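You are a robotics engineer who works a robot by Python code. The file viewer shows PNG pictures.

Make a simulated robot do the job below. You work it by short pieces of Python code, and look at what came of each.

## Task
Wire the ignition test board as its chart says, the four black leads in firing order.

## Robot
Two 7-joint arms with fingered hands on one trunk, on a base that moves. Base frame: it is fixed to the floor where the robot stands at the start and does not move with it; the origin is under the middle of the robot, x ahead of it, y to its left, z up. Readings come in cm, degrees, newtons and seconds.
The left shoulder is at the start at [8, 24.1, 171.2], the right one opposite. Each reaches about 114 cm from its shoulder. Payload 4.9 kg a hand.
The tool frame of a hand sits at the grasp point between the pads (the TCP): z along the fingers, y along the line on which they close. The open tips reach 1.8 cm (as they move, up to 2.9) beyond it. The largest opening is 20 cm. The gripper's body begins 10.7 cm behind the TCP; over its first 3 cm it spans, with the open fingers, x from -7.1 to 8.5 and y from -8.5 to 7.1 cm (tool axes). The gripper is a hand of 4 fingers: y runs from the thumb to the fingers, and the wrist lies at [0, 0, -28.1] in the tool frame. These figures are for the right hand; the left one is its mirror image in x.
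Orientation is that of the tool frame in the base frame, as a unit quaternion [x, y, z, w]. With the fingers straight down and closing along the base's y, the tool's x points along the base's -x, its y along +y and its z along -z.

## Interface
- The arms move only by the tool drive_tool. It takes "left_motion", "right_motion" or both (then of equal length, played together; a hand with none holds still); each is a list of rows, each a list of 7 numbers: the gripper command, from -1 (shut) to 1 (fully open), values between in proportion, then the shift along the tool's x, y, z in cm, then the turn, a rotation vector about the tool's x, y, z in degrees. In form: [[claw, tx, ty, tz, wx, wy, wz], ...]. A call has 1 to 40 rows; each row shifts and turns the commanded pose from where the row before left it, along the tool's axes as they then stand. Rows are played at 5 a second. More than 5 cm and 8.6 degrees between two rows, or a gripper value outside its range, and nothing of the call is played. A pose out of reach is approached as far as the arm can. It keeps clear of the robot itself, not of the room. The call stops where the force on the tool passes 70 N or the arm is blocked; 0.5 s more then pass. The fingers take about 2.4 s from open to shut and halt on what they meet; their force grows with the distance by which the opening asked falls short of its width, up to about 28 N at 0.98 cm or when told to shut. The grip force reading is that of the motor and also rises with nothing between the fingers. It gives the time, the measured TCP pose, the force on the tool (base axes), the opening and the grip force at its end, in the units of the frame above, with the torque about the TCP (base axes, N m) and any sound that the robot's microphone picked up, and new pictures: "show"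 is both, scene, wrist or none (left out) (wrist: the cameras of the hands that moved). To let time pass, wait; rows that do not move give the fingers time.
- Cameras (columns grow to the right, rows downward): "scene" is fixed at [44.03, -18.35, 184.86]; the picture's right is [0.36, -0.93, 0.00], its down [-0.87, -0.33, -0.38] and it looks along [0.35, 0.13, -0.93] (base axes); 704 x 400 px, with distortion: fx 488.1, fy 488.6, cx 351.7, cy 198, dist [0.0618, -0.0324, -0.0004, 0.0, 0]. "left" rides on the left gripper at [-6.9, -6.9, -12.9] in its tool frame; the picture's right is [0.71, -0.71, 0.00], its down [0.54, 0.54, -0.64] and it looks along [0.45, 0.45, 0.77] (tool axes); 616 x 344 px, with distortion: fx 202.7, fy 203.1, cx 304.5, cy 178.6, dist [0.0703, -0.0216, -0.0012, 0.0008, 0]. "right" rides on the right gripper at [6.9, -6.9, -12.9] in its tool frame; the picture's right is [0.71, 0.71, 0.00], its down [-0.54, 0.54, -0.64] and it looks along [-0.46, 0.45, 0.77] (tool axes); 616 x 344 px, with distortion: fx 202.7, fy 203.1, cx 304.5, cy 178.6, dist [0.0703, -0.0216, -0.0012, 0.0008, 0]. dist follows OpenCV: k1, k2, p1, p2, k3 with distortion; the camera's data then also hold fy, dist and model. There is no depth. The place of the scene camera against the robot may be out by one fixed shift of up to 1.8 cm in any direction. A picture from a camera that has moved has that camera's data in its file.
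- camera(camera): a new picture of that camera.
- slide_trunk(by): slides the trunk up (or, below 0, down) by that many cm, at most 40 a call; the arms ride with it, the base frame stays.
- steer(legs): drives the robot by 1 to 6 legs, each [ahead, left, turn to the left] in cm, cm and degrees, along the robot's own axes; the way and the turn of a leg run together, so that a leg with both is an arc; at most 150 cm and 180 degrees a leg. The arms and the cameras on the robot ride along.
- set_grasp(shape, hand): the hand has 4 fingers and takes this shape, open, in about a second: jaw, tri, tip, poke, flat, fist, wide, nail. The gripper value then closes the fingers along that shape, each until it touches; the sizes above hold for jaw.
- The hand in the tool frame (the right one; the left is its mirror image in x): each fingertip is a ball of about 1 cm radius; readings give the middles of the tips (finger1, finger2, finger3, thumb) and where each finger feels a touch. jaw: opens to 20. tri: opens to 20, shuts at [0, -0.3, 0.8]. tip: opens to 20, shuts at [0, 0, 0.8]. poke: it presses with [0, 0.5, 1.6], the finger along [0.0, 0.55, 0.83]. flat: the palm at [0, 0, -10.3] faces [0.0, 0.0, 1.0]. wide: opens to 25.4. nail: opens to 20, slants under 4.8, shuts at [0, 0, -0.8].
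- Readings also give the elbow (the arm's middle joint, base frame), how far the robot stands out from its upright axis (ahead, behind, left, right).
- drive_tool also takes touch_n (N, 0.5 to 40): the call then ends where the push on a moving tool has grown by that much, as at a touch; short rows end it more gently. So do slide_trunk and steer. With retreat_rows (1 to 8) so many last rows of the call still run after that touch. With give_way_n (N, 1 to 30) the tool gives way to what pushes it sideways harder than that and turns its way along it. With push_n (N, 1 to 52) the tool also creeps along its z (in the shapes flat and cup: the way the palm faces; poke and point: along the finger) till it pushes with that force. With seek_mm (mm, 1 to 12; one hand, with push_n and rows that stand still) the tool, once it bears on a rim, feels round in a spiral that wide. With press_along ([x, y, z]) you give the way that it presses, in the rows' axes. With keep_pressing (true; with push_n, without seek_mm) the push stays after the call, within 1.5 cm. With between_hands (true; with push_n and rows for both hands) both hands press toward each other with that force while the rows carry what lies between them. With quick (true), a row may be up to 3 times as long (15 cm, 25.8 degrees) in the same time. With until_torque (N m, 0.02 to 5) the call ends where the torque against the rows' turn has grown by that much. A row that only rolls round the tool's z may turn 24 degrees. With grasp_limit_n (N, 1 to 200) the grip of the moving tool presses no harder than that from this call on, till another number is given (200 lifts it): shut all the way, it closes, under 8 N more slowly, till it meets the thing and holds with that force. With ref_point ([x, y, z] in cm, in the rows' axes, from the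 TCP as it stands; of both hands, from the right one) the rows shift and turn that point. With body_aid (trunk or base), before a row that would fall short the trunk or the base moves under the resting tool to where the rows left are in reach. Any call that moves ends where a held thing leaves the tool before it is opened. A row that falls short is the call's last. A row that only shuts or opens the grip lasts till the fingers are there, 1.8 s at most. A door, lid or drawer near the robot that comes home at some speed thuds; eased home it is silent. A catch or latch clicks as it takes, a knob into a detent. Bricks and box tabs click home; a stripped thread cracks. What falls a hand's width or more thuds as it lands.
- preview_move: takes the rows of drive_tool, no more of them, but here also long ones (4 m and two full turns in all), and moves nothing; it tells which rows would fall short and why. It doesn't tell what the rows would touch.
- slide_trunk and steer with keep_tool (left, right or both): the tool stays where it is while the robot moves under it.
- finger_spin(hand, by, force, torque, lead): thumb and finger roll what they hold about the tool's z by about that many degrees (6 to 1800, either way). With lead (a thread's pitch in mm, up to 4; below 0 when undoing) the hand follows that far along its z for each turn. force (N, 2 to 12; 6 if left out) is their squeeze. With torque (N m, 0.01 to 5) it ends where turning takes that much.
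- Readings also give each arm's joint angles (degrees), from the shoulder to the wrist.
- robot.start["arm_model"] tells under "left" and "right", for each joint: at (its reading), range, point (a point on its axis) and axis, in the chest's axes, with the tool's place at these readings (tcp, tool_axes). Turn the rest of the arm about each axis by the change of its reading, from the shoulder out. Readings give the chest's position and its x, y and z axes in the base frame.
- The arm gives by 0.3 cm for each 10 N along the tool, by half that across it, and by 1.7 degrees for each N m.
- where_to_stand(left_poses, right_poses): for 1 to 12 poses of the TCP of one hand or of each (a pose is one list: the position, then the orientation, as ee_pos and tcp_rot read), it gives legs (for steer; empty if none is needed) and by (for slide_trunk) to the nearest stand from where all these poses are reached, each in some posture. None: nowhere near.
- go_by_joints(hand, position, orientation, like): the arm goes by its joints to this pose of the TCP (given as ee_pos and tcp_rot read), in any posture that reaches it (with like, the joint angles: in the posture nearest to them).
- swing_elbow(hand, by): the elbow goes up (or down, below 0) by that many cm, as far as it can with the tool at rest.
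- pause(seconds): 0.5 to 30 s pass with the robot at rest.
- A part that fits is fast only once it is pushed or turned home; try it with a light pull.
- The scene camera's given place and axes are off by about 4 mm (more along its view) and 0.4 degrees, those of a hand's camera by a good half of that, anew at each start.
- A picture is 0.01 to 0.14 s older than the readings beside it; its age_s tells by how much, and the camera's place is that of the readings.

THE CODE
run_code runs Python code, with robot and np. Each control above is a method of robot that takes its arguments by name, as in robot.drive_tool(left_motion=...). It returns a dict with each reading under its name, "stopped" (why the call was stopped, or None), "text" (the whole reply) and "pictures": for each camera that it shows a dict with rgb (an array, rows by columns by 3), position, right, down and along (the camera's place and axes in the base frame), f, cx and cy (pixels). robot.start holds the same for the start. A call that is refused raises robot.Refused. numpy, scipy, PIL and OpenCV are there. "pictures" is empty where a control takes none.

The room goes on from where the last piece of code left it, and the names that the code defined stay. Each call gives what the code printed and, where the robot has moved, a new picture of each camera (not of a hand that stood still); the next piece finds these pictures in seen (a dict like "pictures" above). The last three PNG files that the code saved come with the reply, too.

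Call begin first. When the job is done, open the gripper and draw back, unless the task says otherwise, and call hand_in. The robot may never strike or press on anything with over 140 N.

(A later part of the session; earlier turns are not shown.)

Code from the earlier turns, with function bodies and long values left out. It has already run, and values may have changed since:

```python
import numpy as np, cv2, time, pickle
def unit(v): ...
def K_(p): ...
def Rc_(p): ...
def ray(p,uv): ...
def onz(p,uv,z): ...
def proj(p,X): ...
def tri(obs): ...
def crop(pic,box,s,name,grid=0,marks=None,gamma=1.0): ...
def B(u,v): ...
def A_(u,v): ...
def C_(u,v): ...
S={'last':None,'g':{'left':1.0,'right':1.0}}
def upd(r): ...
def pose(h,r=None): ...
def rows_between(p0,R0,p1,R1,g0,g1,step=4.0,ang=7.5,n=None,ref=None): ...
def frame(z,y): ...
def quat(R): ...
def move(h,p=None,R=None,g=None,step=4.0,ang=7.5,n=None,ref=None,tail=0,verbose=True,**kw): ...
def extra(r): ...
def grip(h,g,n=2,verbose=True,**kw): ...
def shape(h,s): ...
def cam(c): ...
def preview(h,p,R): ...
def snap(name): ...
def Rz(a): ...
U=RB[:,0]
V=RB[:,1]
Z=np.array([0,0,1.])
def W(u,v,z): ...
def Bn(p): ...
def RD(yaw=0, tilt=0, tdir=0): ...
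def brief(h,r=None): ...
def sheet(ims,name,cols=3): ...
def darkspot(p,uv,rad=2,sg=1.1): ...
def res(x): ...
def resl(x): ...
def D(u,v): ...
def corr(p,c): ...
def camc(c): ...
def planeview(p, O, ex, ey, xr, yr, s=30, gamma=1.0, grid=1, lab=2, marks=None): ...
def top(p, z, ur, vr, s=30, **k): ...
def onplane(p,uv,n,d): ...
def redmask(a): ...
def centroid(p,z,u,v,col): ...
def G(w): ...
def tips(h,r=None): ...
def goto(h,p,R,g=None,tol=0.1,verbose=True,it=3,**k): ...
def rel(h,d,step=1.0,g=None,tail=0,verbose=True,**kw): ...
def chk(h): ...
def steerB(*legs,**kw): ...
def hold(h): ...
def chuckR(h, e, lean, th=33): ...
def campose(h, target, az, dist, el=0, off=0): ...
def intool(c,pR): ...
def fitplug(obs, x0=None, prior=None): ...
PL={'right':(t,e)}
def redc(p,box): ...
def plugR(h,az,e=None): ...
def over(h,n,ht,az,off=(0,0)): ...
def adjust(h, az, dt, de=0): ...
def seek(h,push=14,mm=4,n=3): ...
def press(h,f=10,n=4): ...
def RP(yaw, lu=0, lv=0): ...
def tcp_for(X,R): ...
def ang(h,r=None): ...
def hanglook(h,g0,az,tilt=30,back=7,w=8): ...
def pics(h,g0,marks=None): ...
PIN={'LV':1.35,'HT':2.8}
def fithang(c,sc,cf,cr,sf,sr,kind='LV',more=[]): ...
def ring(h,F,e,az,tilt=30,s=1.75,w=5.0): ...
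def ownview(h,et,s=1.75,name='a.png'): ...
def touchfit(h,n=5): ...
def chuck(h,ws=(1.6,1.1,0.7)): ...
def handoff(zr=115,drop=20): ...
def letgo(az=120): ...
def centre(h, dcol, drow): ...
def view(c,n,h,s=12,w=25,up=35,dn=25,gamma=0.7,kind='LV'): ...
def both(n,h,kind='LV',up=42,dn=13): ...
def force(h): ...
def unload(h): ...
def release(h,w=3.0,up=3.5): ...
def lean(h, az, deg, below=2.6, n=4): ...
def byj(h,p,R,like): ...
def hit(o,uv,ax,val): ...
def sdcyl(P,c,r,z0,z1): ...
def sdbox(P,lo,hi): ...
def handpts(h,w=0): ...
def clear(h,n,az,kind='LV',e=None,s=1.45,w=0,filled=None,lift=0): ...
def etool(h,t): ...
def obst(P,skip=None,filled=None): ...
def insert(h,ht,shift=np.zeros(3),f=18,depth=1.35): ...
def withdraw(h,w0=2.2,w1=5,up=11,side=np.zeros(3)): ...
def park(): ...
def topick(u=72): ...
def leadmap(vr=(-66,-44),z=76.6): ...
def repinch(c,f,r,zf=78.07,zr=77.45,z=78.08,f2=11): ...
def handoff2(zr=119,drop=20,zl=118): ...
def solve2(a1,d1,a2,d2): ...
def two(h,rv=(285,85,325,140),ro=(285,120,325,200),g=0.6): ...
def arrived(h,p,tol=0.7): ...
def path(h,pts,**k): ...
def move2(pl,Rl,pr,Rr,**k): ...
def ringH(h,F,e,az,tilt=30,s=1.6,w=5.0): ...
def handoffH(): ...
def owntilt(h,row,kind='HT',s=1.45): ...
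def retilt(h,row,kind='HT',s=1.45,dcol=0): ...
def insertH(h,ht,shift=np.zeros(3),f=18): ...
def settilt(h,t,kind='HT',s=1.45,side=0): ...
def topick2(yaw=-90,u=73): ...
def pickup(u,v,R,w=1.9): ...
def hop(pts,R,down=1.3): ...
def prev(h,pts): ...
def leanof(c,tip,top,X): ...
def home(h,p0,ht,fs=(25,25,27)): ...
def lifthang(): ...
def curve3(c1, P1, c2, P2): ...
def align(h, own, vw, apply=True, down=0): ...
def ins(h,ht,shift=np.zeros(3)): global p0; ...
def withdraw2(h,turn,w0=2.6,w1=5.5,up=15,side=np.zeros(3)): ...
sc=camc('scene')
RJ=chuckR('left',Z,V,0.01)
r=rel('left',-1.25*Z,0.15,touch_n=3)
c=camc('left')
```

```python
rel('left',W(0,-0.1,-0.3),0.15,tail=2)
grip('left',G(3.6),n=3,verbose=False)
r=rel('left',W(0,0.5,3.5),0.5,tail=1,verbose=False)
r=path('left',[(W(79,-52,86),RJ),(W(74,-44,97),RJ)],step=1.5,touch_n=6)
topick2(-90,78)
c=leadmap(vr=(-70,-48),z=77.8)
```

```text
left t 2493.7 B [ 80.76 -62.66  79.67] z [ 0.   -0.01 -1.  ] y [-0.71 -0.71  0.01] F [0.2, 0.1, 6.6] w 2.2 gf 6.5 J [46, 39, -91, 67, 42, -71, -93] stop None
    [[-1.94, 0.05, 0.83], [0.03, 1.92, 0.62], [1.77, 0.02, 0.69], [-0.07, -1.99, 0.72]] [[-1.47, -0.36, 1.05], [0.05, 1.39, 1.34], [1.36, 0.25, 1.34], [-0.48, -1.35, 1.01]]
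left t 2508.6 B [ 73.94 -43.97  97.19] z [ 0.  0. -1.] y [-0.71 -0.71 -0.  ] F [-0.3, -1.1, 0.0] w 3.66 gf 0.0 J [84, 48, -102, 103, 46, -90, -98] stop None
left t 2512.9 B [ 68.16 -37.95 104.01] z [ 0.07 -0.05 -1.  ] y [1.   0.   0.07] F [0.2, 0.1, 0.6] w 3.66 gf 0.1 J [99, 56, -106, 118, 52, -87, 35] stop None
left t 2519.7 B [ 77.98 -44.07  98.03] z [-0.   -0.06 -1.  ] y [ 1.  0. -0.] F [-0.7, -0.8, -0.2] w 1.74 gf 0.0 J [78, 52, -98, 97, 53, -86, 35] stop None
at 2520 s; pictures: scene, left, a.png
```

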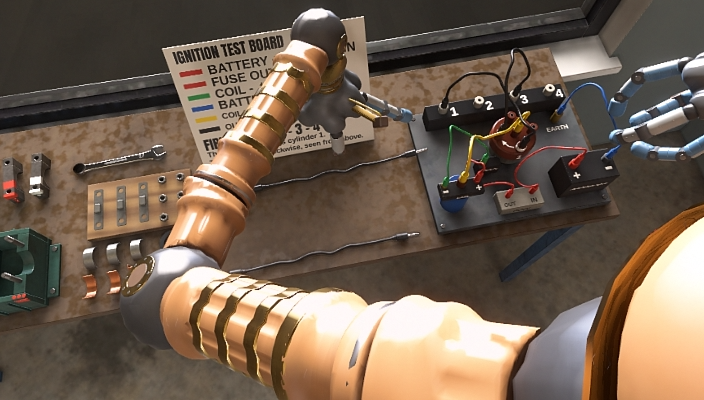

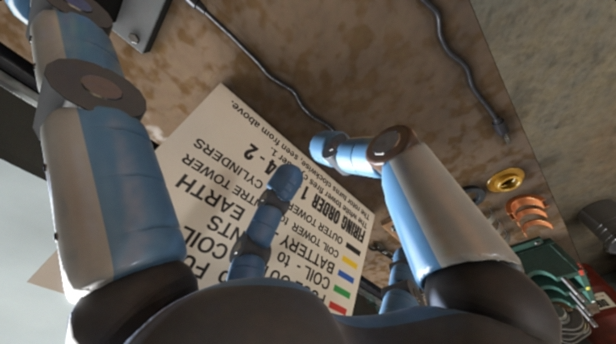

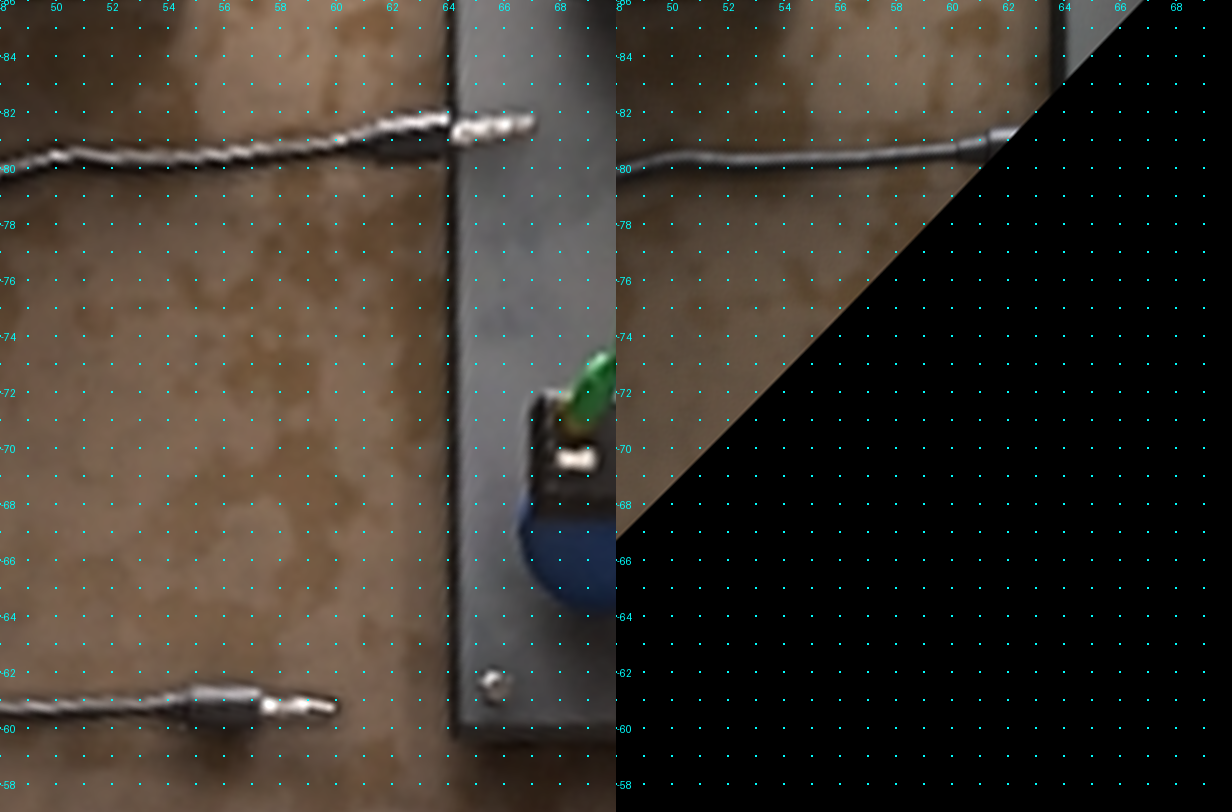

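```python
R=RP(-88,0,3)
grip('left',G(2.6),verbose=False)
path('left',[(tcp_for(W(78.5,-46,90),R),R),(tcp_for(W(80,-48,82),R),R),(tcp_for(W(81,-62.7,80.6),R),R)],step=1.5)
goto('left',tcp_for(W(81,-62.7,79.0),R),R,step=0.6,it=2)
c=camc('left');crop(c,(255,115,345,195),10,'a.png',gamma=0.6,grid=5)
```

```text
left t 2525.1 B [ 80.77 -62.68  81.42] z [-0.   -0.05 -1.  ] y [ 1.    0.03 -0.  ] F [0.0, 0.0, 0.2] w 2.73 gf 0.0 J [49, 40, -93, 70, 45, -71, 43] stop None
left t 2526.2 B [ 80.98 -62.69  79.76] z [-0.   -0.05 -1.  ] y [ 1.    0.04 -0.  ] F [0.4, -0.5, -0.3] w 2.73 gf 0.0 J [48, 40, -93, 67, 45, -68, 42] stop None
at 2526 s; pictures: scene, left, a.png
```

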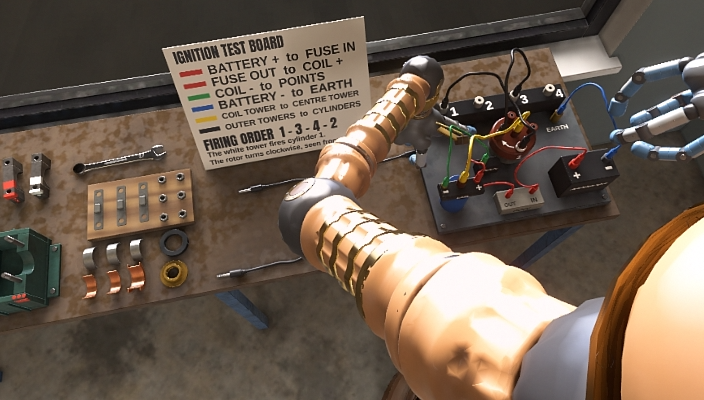

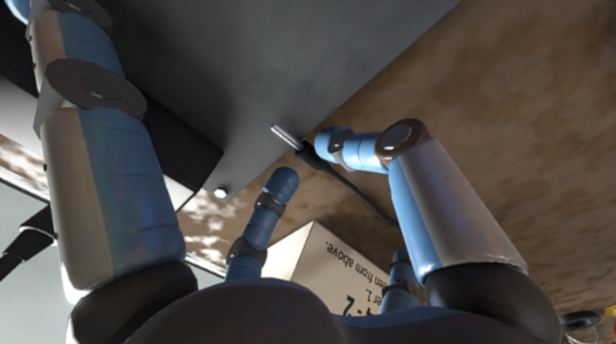

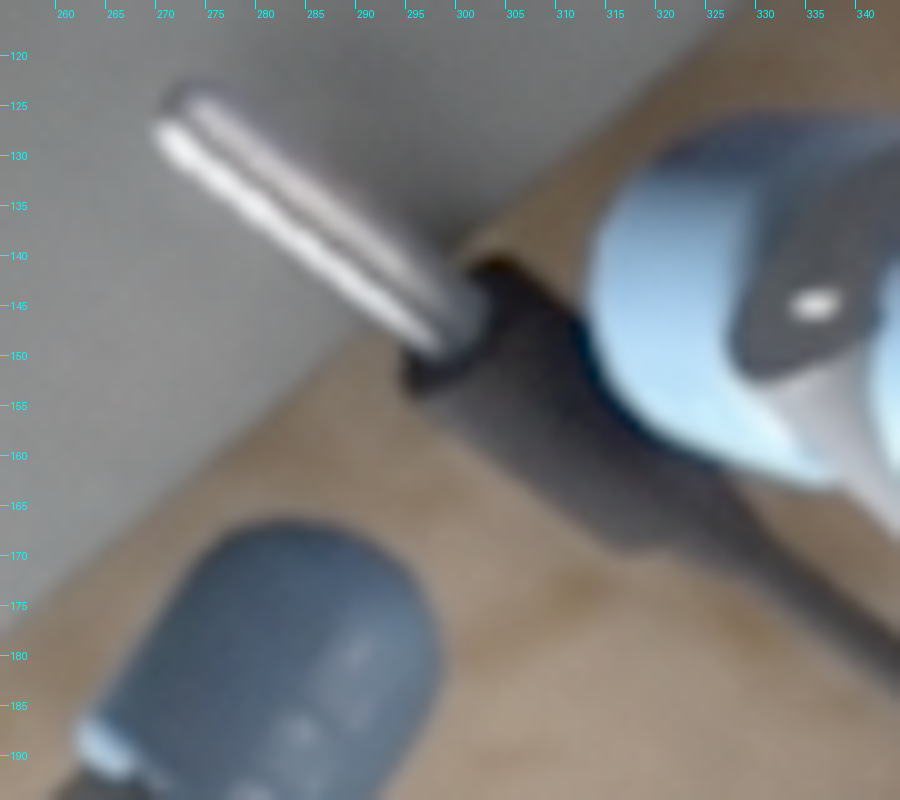

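```python
repinch(c,(299.5,147.3),(321.5,163.5),zf=77.92,zr=77.55,z=77.85,f2=10)
```

```text
[ 80.8  -63.58  77.92] [ 80.61 -60.91  77.55] 2.6985706827135654 -85.89931642369518
left t 2528.9 B [ 80.67 -62.19  78.69] z [ 0.01 -0.05 -1.  ] y [1.   0.08 0.  ] F [0.3, 0.6, -0.1] w 2.73 gf 0.2 J [49, 39, -93, 66, 44, -67, 44] stop None
   t 2531.0 w 1.11 gf 6.1 tips [ 0.01  1.33  0.77  0.01 -1.49  0.78] contact [-0.05  0.71  0.8  -0.07 -0.8   0.86] angle 4.8 None
   t 2531.8 w 1.04 gf 10.4 tips [ 0.01  1.33  0.77  0.01 -1.49  0.78] contact [-0.05  0.75  0.86 -0.02 -0.81  0.76] angle 3.2 None
at 2532 s; pictures: scene, left, a.png
```

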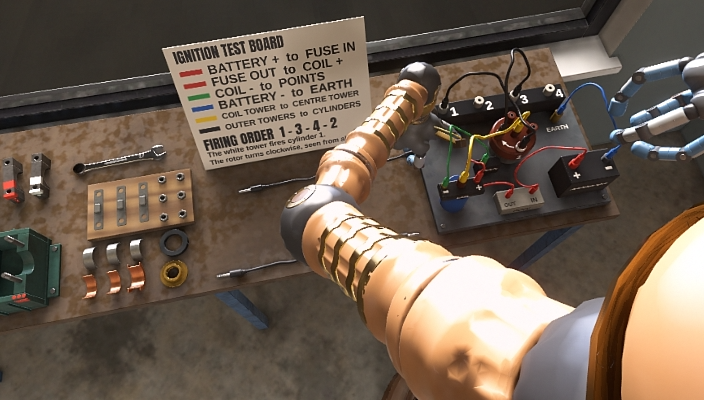

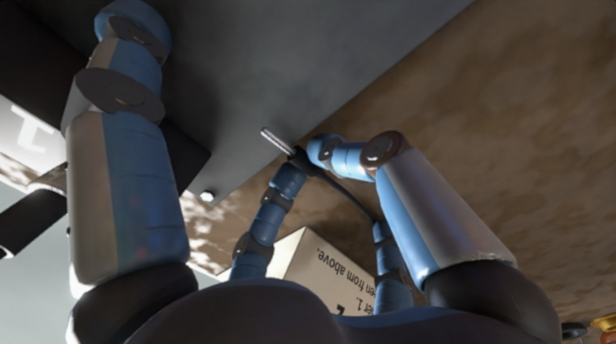

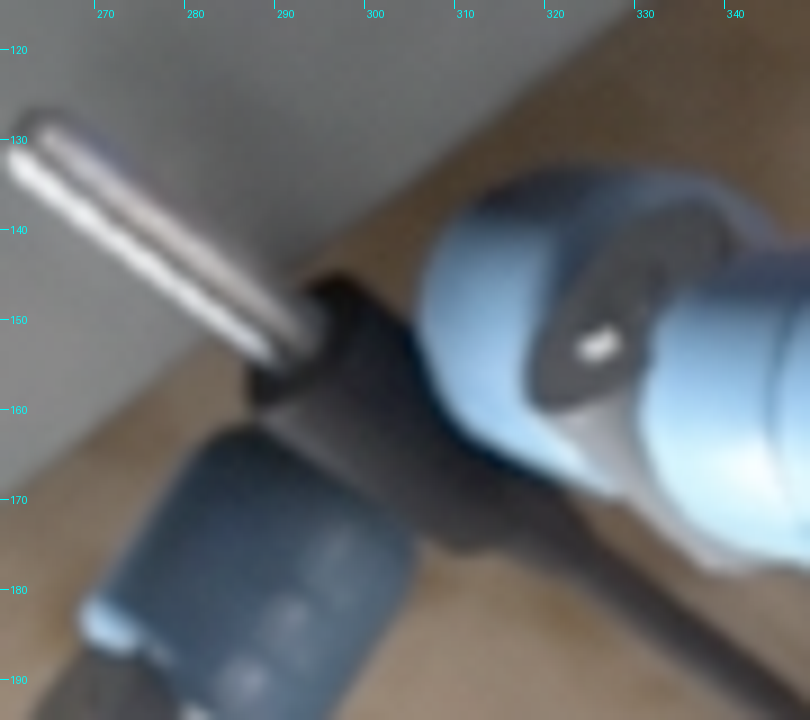

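```python
lifthang()
sc=camc('scene');crop(sc,(200,50,450,290),4,'a.png',grid=10)
```

```text
t 2533.1 w 1.04 gf 10.1 tips [ 0.01  1.33  0.77  0.01 -1.49  0.78] contact [ 0.01  0.65  0.82  0.03 -0.79  0.82] angle 3.7 None
left t 2536.0 B [ 80.89 -57.22  82.75] z [ 0.03 -0.04 -1.  ] y [1.   0.05 0.03] F [-0.6, -2.0, -2.6] w 1.06 gf 9.8 J [58, 41, -96, 76, 43, -71, 41] stop stopped in row 6 (left hand): the force on the tool changed by as much as was asked; the commanded pose now lies on the row's line, as far along as the tool got
   >> stopped in row 6 (left hand): the force on the tool changed by as much as was asked; the commanded pose now lies on the row's line, as far along as the tool got
Traceback (most recent call last):
  File "code287", line 1, in <module>
    lifthang()
    ~~~~~~~~^^
  File "code259", line 3, in lifthang
    r=path('left',[(W(81,-55,84),RP(-88,-2,4)),(W(79.5,-51,93),RP(-88,-6,12))],step=1.2,touch_n=6);ang('left')
  File "code189", line 5, in path
    r=_path(h,pts,**k);assert not r['stopped'],r['stopped'];arrived(h,pts[-1][0]);return r
                              ^^^^^^^^^^^^^^^^
AssertionError: stopped in row 6 (left hand): the force on the tool changed by as much as was asked; the commanded pose now lies on the row's line, as far along as the tool got
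at 2536 s; pictures: scene, left
```

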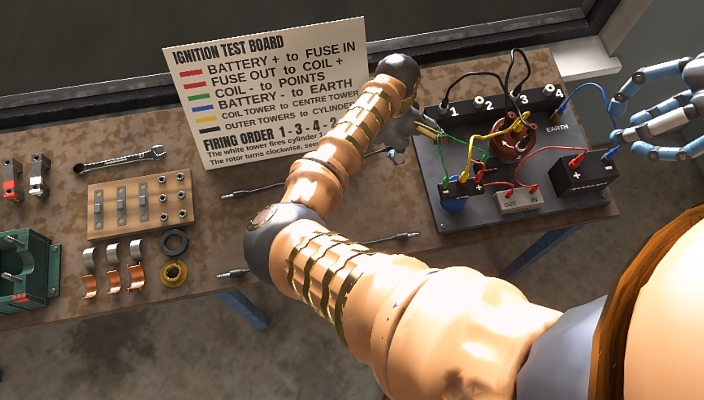

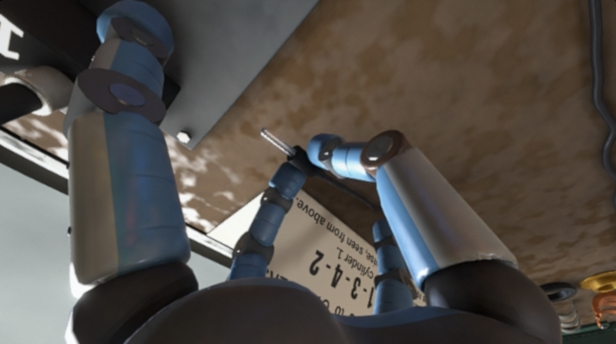

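```python
sc=camc('scene');rc=camc('right')
p,R=pose('left');C=p+R@np.array([-6.9,-6.9,-12.9]);print(Bn(C),force('left'))
a=proj(rc,C).ravel()
sheet([crop(sc,(395,100,505,210),8,None,marks=proj(sc,[C])),crop(rc,(a[0]-55,a[1]-75,a[0]+55,a[1]+35),8,None,marks=proj(rc,[C]))],'a.png',2)
```

```text
[ 73.89 -63.86  95.73] [ 0.4 -2.1 -3.2]
at 2537 s; pictures: scene, a.png
```

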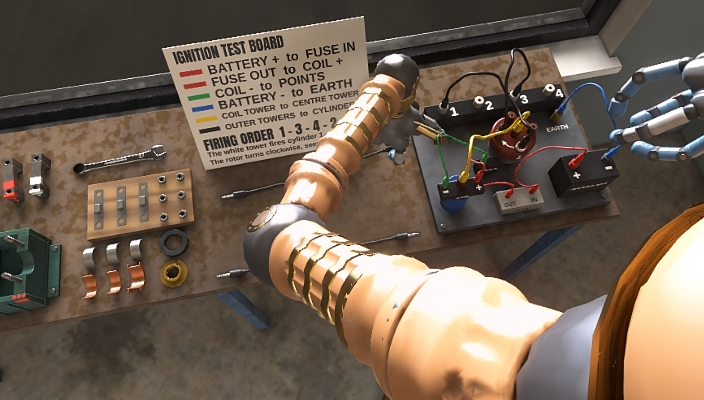

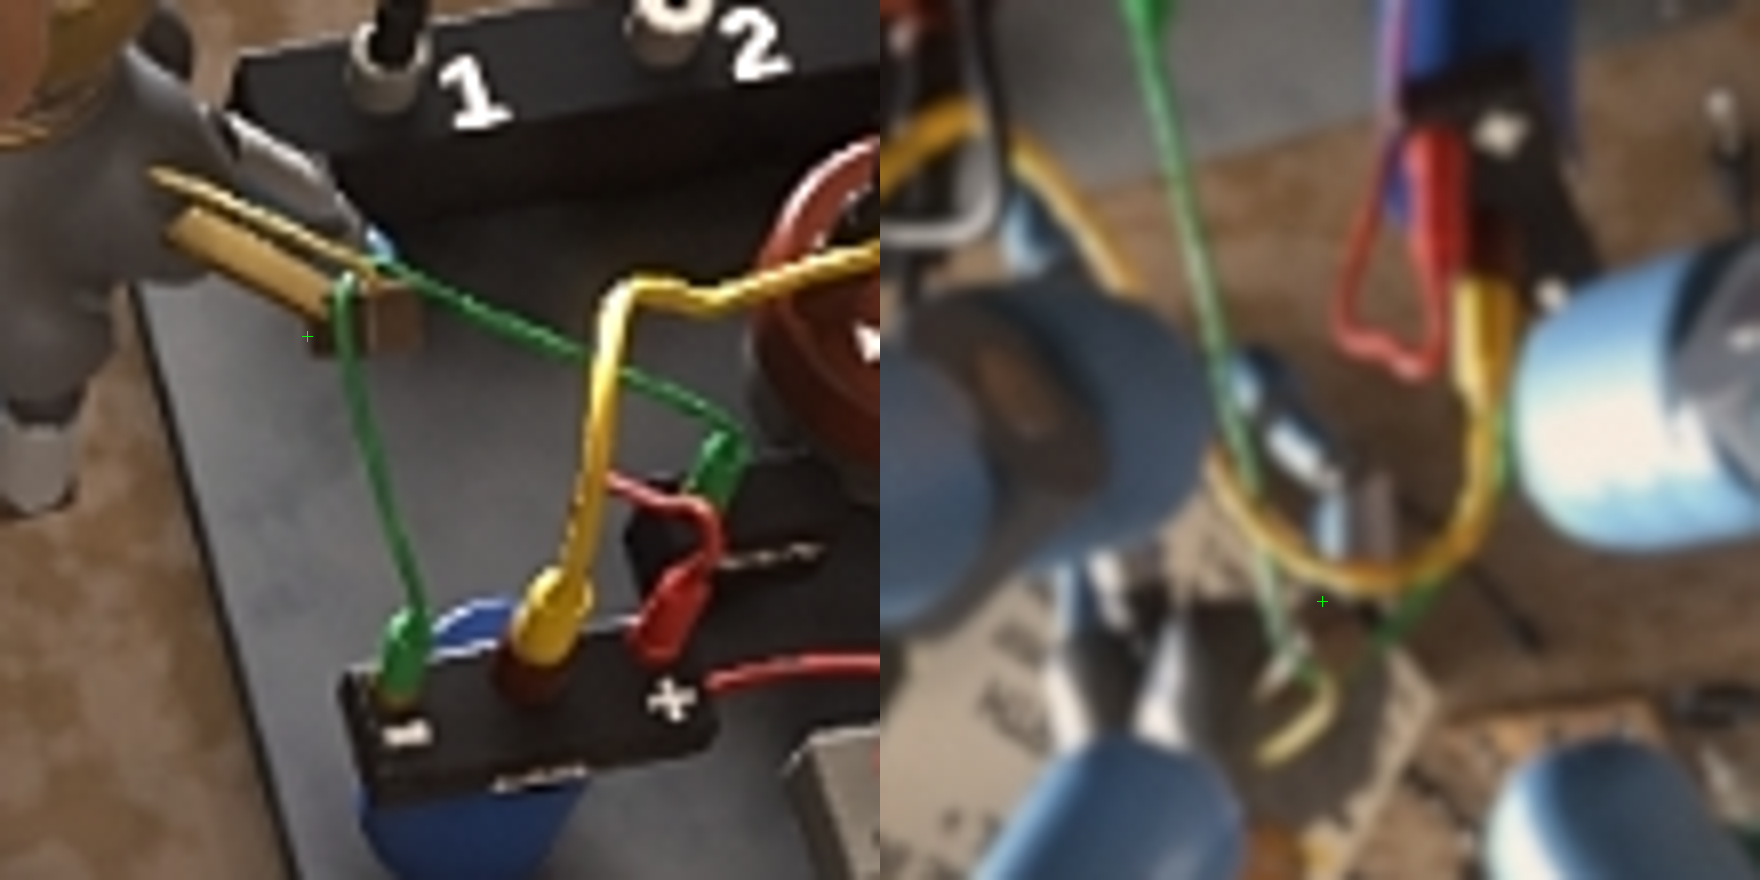

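```python
r=path('left',[(W(81,-58,79.6),RP(-88,-1,4)),(W(82,-58,79.4),RP(-88,-12,4))],step=0.6,ang_=2);ang('left');print(force('left'))
def greenlook():
    sc=camc('scene');rc=camc('right')
    p,R=pose('left');C=p+R@np.array([-6.9,-6.9,-12.9]);print(Bn(C))
    a=proj(rc,W(73,-66,93)).ravel()
    sheet([crop(sc,(395,100,505,210),8,None,marks=proj(sc,[C])),crop(rc,(a[0]-55,a[1]-75,a[0]+55,a[1]+35),8,None,marks=proj(rc,[C]))],'a.png',2)
greenlook()
```

```text
left t 2539.4 B [ 82.02 -57.83  79.58] z [ 0.2  -0.09 -0.98] y [0.98 0.04 0.2 ] F [0.5, 0.1, -0.6] w 1.06 gf 9.6 J [63, 37, -100, 75, 34, -60, 41] stop None
   t 2539.4 w 1.06 gf 9.6 tips [ 0.01  1.33  0.77  0.01 -1.49  0.78] contact [ 0.03  0.73  0.84 -0.02 -0.78  0.82] angle 4.8 None
[-0.4 -0.2  0.8]
[ 72.88 -63.89  91.47]
at 2540 s; pictures: scene, left, a.png
```

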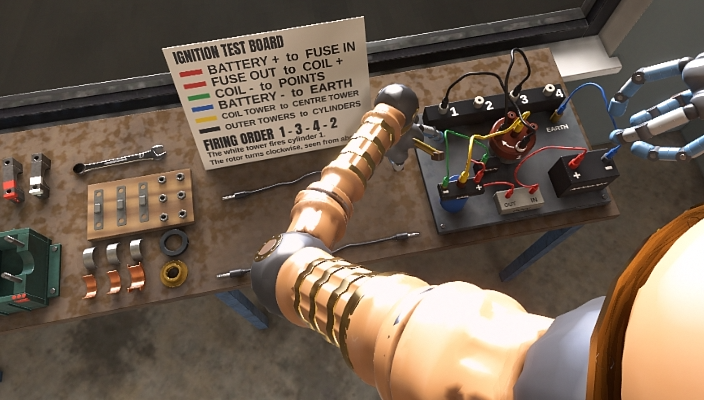

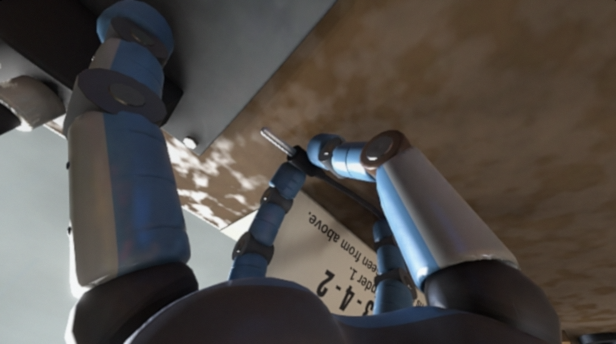

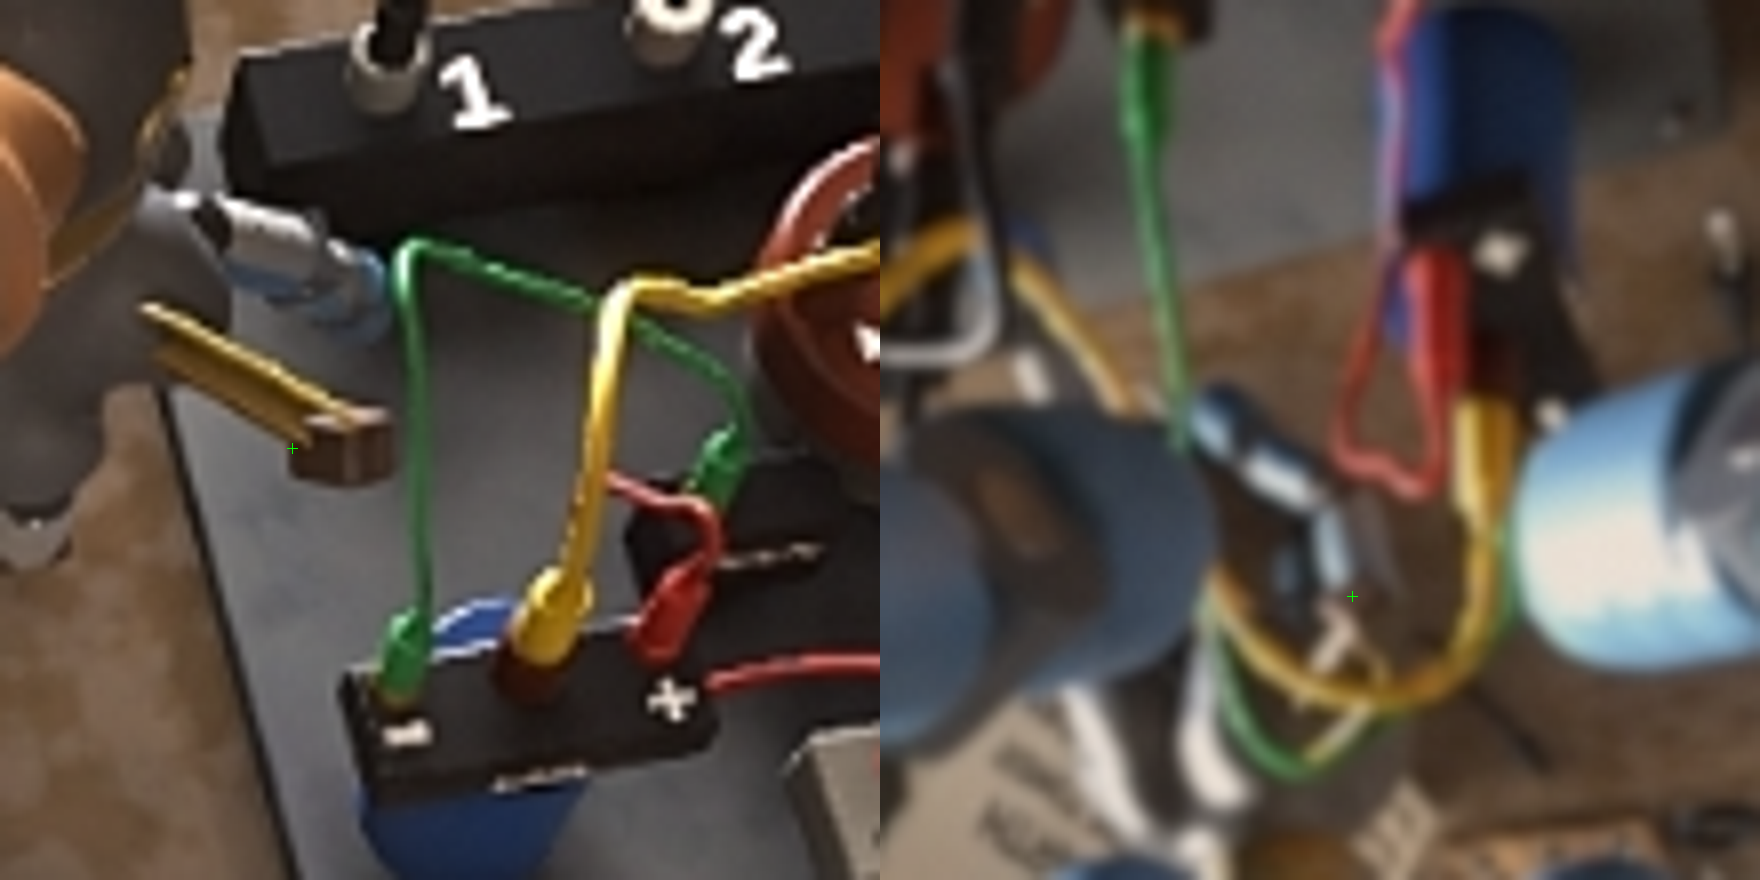

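```python
def lifthang2():
    r=path('left',[(W(78.5,-46,103),RP(-90,-12,28)),(W(77,-42,113),RP(-90,-15,40))],step=1.2,ang_=2.5,touch_n=6);ang('left')
    r=path('left',[(W(77,-42,123),RP(-90,-15,45)),(W(71.5,-49,132),RP(-90,-15,45))],step=1.2,ang_=2.5,touch_n=6);ang('left')
    r=upd(robot.pause(seconds=2))
r=path('left',[(W(81.5,-55,80.5),RP(-88,-10,6)),(W(79.5,-51,93),RP(-88,-8,14))],step=1.0,touch_n=5);ang('left')
lifthang2()
sc=camc('scene');crop(sc,(200,50,520,290),4,'a.png',grid=10)
```

```text
left t 2546.9 B [ 79.37 -51.06  92.89] z [ 0.14 -0.24 -0.96] y [0.99 0.06 0.13] F [-0.5, -1.3, -0.1] w 1.07 gf 9.9 J [81, 44, -101, 95, 51, -71, 33] stop None
   t 2546.9 w 1.07 gf 9.9 tips [ 0.01  1.33  0.77  0.01 -1.49  0.78] contact [ 0.05  0.69  0.79 -0.01 -0.77  0.82] angle 2.5 None
left t 2557.0 B [ 77.1  -42.02 113.06] z [ 0.23 -0.64 -0.73] y [0.97 0.08 0.24] F [1.0, 0.4, 1.1] w 1.07 gf 10.3 J [101, 49, -89, 104, 86, -76, 10] stop None
   t 2557.0 w 1.07 gf 10.3 tips [ 0.01  1.33  0.77  0.01 -1.49  0.78] contact [ 0.01  0.73  0.79 -0.01 -0.78  0.75] angle -0.4 None
left t 2566.6 B [ 71.47 -48.82 131.87] z [ 0.23 -0.7  -0.68] y [0.97 0.1  0.23] F [-0.6, 0.5, 0.0] w 1.07 gf 10.0 J [100, 55, -79, 126, 96, -79, 33] stop None
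   t 2566.6 w 1.07 gf 10.0 tips [ 0.01  1.33  0.77  0.01 -1.49  0.78] contact [-0.02  0.68  0.87  0.03 -0.8   0.73] angle 2.1 None
at 2569 s; pictures: scene, left, a.png
```

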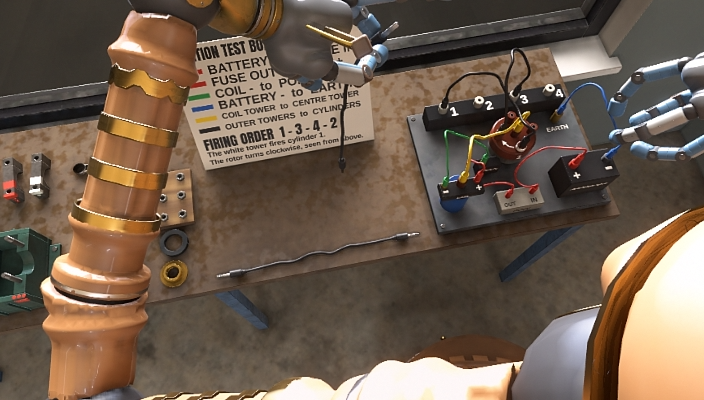

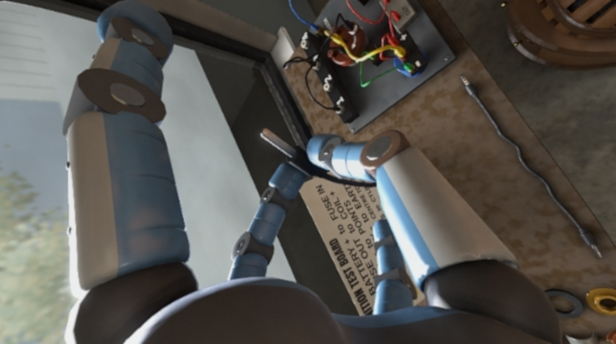

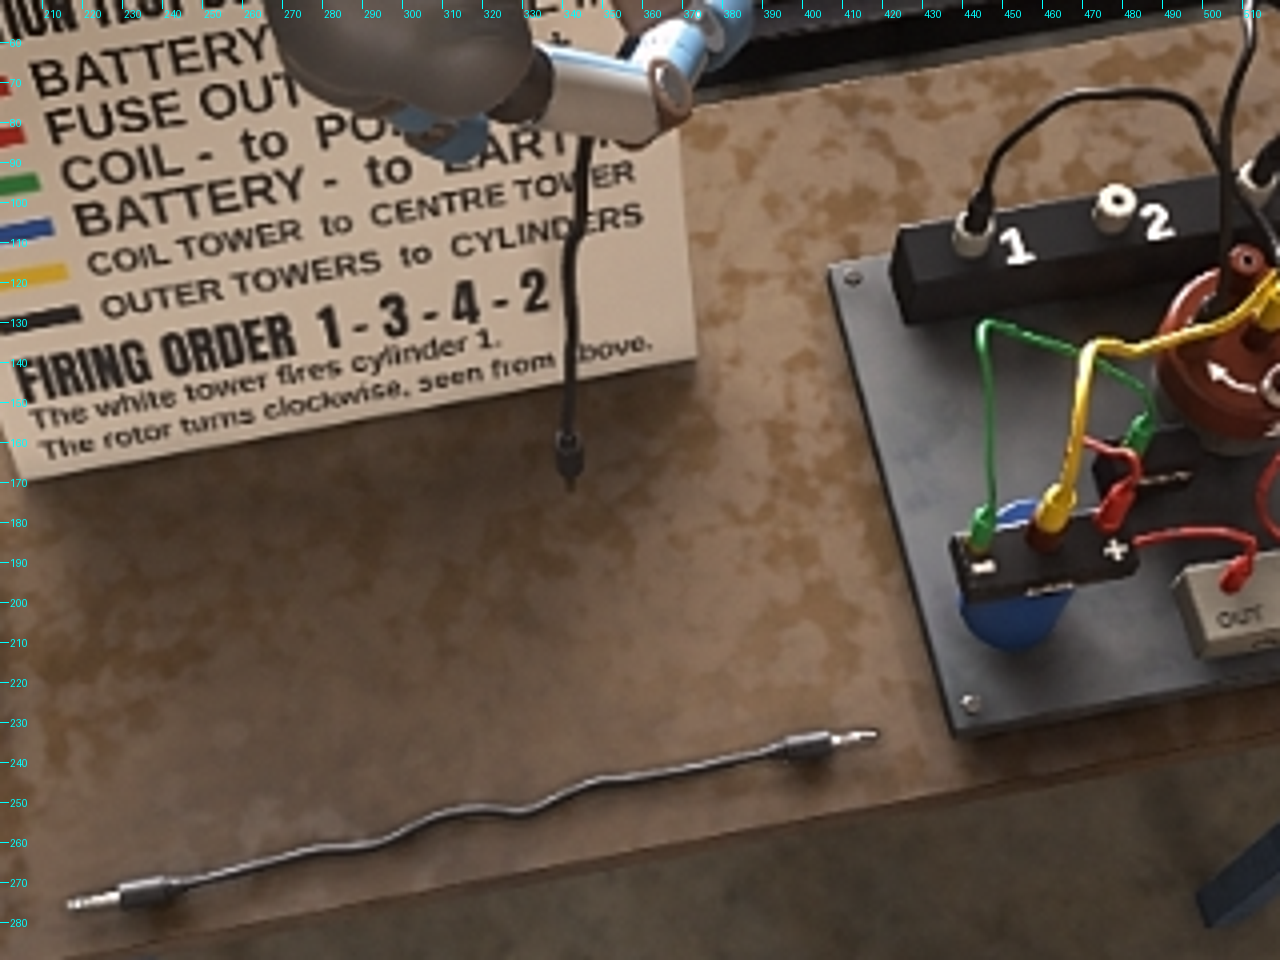

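```python
byj('right',W(62,-88,114),chuckR('right',Z,Rz(-105)@U,30),[55,30,-80,120,52,-95,-78])
g0=onz(sc,(341.7,164),93.5);print(Bn(g0))
r=move('right',W(66,-62,112),chuckR('right',Z,-V,30),g=G(8),step=3);extra(r)
r=move('right',W(72,-53,104),chuckR('right',Z,-V,30),g=G(8),step=3);extra(r)
hanglook('right',g0,-90,back=7.5)
r=upd(robot.pause(seconds=5));ang('left')
rc,sc=pics('right',g0)
```

```text
right t 2574.7 B [ 62.03 -88.01 113.89] z [ 0.13  0.48 -0.87] y [-0.52  0.77  0.36] F [-0.7, 0.4, 0.3] w 5.05 gf 0.1 J [58, 29, -83, 122, 55, -98, -82] stop None
[ 73.46 -44.77  93.5 ]
right t 2577.0 B [ 65.88 -61.91 112.23] z [-0.    0.5  -0.87] y [-0.7   0.62  0.35] F [-0.5, 0.2, 0.2] w 8.02 gf 0.1 J [13, 39, -72, 102, 55, -85, -74] stop None
right t 2578.6 B [ 72.1  -52.94 103.85] z [ 0.    0.5  -0.87] y [-0.71  0.61  0.35] F [0.3, -0.4, 0.3] w 8.02 gf 0.0 J [-3, 43, -67, 77, 56, -71, -81] stop None
right t 2581.6 B [ 73.55 -52.51  95.13] z [ 0.    0.5  -0.87] y [-0.71  0.61  0.35] F [0.5, 0.0, -0.2] w 8.02 gf 0.0 J [-8, 42, -66, 63, 59, -61, -89] stop None
   t 2586.6 w 1.07 gf 9.4 tips [-0.04  1.43  0.81  0.01 -1.49  0.78] contact [-0.03  0.66  0.79  0.02 -0.86  0.82] angle 0.8 None
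at 2587 s; pictures: scene, right, a.png
```

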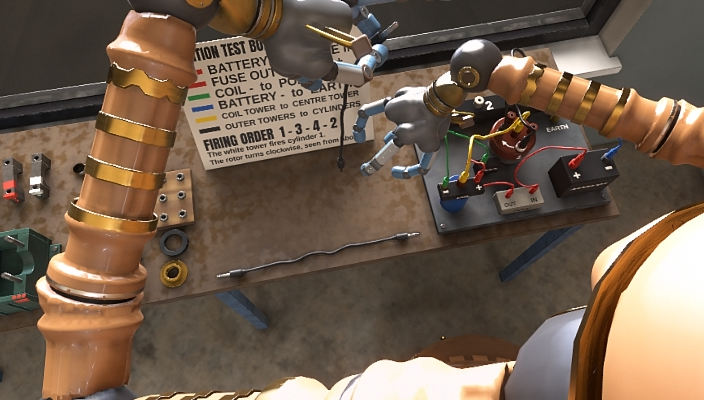

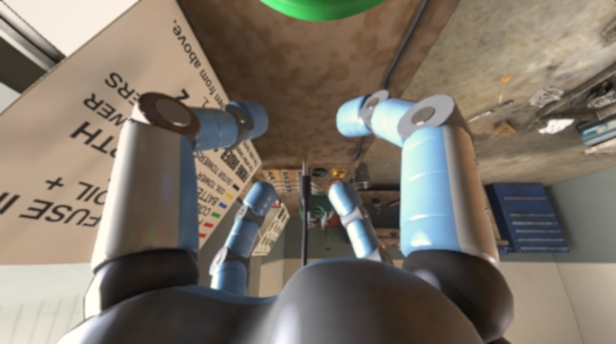

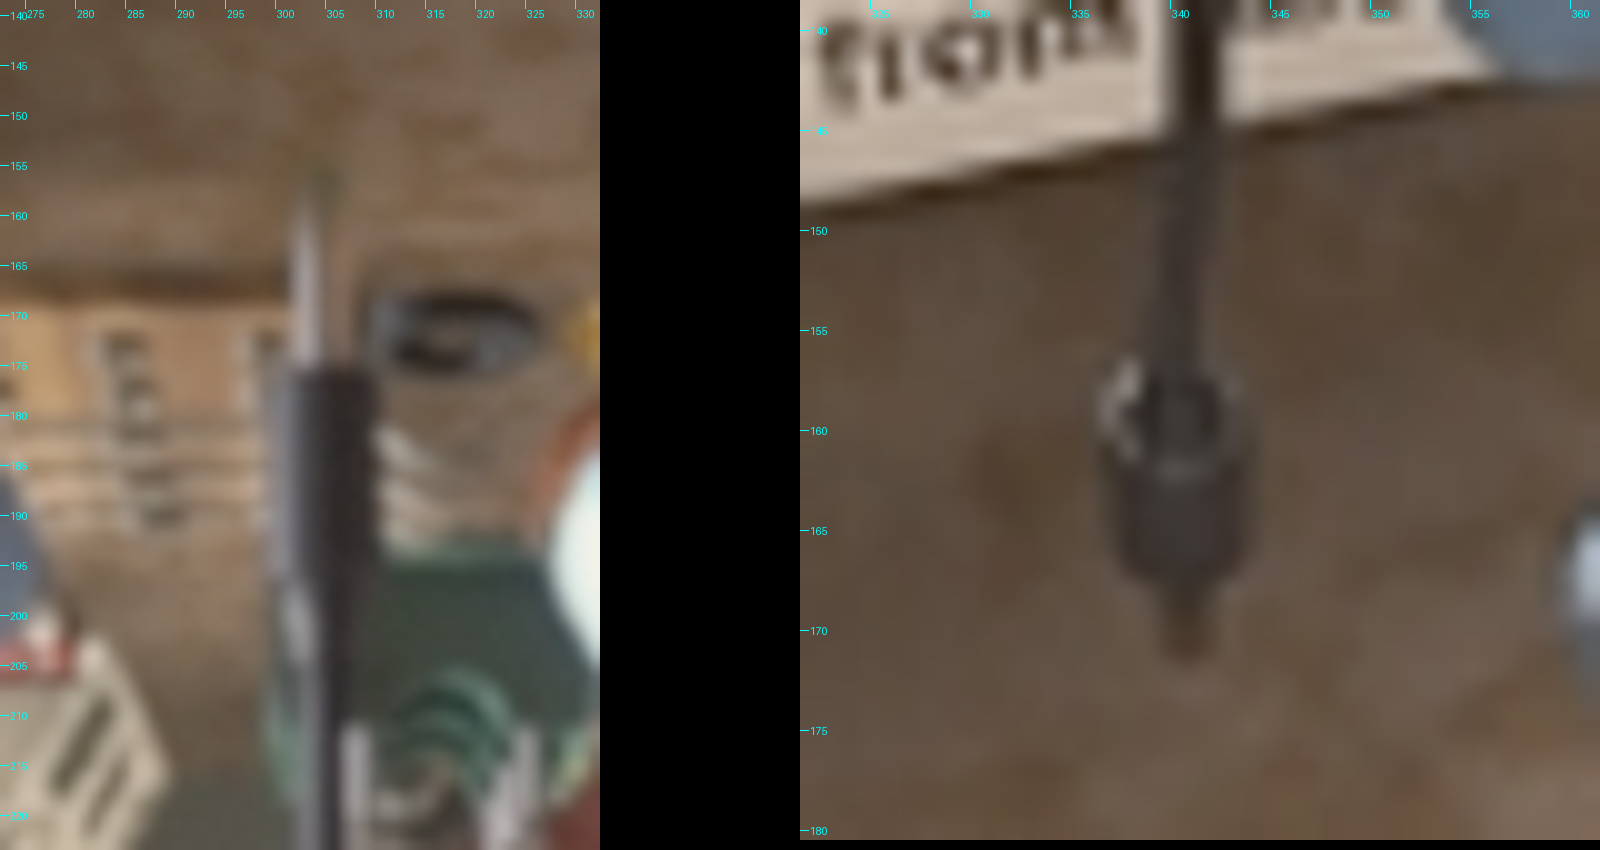

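```python
F,e=fithang(rc,sc,(304.8,175.5),(305,196.5),(340.5,165.0),(340.1,159.2),kind='HT')
im=ringH('right',F+W(-0.25,0,0),e,-90,s=1.5)
```

```text
front [ 73.33 -44.51  92.99] e [-0.01 -0.01  1.  ] [-1.34 -0.06 -1.14  1.28  0.37  2.44  0.92  2.02]
rel [-0.34  0.36 -0.87] 29.6
right t 2589.3 B [ 73.1  -44.84  95.14] z [-0.    0.5  -0.87] y [-0.71  0.61  0.35] F [-0.7, 0.4, -0.1] w 4.91 gf 0.2 J [-20, 46, -63, 52, 61, -57, -88] stop None
want front/rear rows [144.87 173.99] px/cm 10.8
at 2591 s; pictures: scene, right, a.png
```

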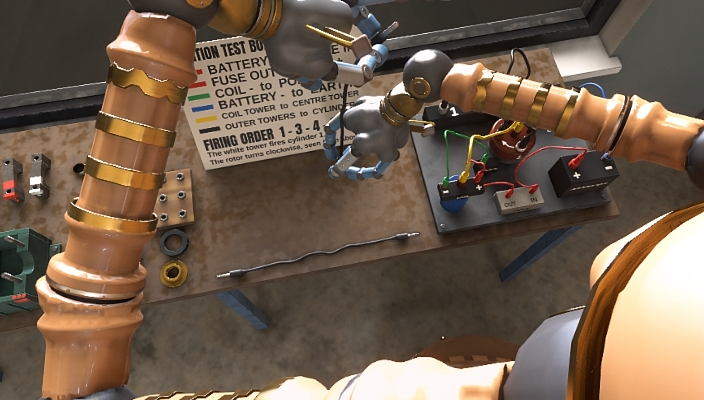

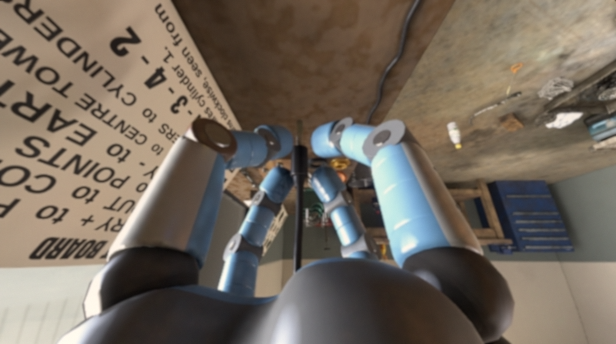

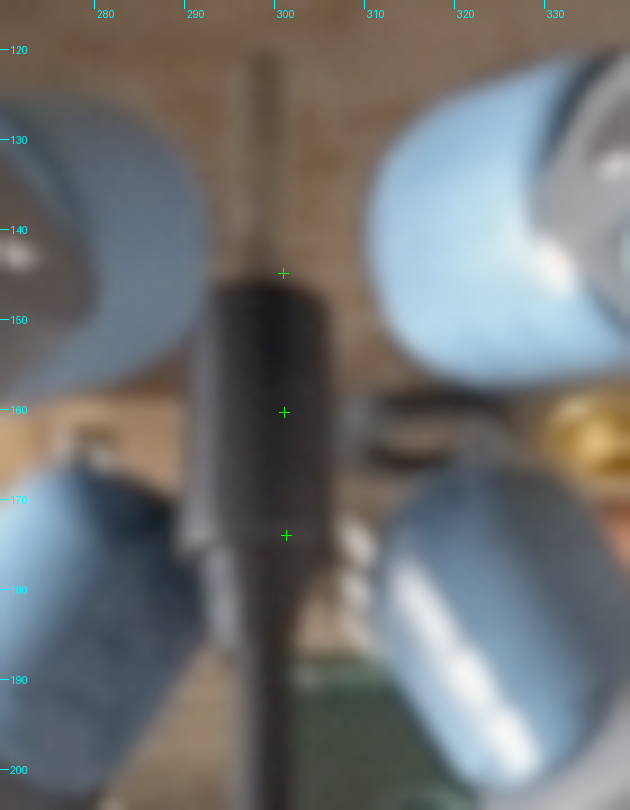

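```python
centre('right',-3.0,2.0)
r=upd(robot.pause(seconds=3))
im=ownview('right',pose('right')[1].T@Z,1.55)
```

```text
want front/rear rows [143.97 173.03] px/cm 10.8
at 2596 s; pictures: scene, a.png
```

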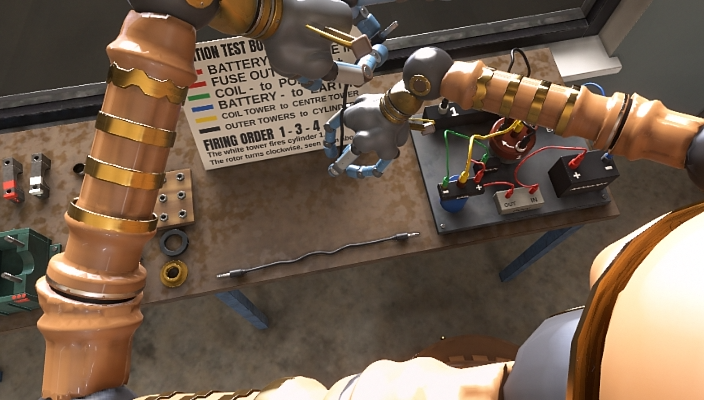

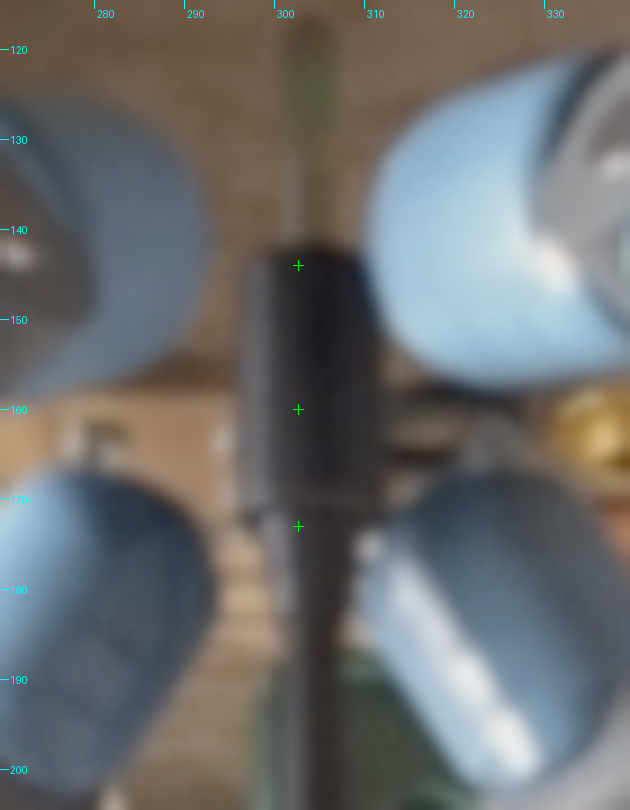

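```python
centre('right',1.3,-1.2)
c_,e_=chuck('right',ws=(2.0,1.5,0.9))
im=ownview('right',e_,1.45,name='b.png')
PL['right']=(c_-(PIN['HT']+1.45)*e_,e_)
assert all(t is not None for t in S['last']['right_touch'])
handoff2(zr=125,drop=24,zl=124)
```

```text
right touching [ True  True  True  True] gf 28.3 tips [ 1.4   0.03  0.57  0.14  1.37  0.5  -1.42 -0.08  0.53  0.06 -1.44  0.61] 
   centre [-0.01 -0.05  0.55] e [-0.22  0.16 -0.96] tilt 15.9
want front/rear rows [148.13 172.95] px/cm 9.4
   t 2605.2 w 1.07 gf 10.0 tips [-0.01  1.41  0.73  0.01 -1.49  0.78] contact [-0.03  0.72  0.88 -0.03 -0.78  0.82] angle 7.7 None
left t 2612.0 B [ 68.09 -35.99 101.02] z [ 0.17 -0.42 -0.89] y [-0.73 -0.67  0.17] F [-0.1, -0.8, 0.3] w 1.06 gf 10.7 J [108, 9, -67, 108, 38, -110, -150] stop None
right t 2612.0 B [ 70.05 -49.08 125.03] z [-0.    0.14 -0.99] y [-0.7  0.7  0.1] F [-0.4, 0.0, -0.1] w 1.87 gf 28.1 J [-18, 67, -65, 78, 63, -99, -60] stop None
   t 2612.0 w 1.06 gf 10.7 tips [-0.01  1.42  0.76  0.02 -1.42  0.71] contact [-0.02  0.82  0.93  0.01 -0.64  0.8 ] angle 10.7 None
    right [[1.35, 0.17, 0.62], [0.05, 1.38, 0.5], [-1.42, -0.08, 0.53], [0.12, -1.41, 0.61]] [[0.78, 0.05, 0.67], [0.03, 0.75, 0.43], [-0.87, 0.04, 0.4], [0.15, -0.8, 0.67]]
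at 2612 s; pictures: scene, right, left, b.png
```

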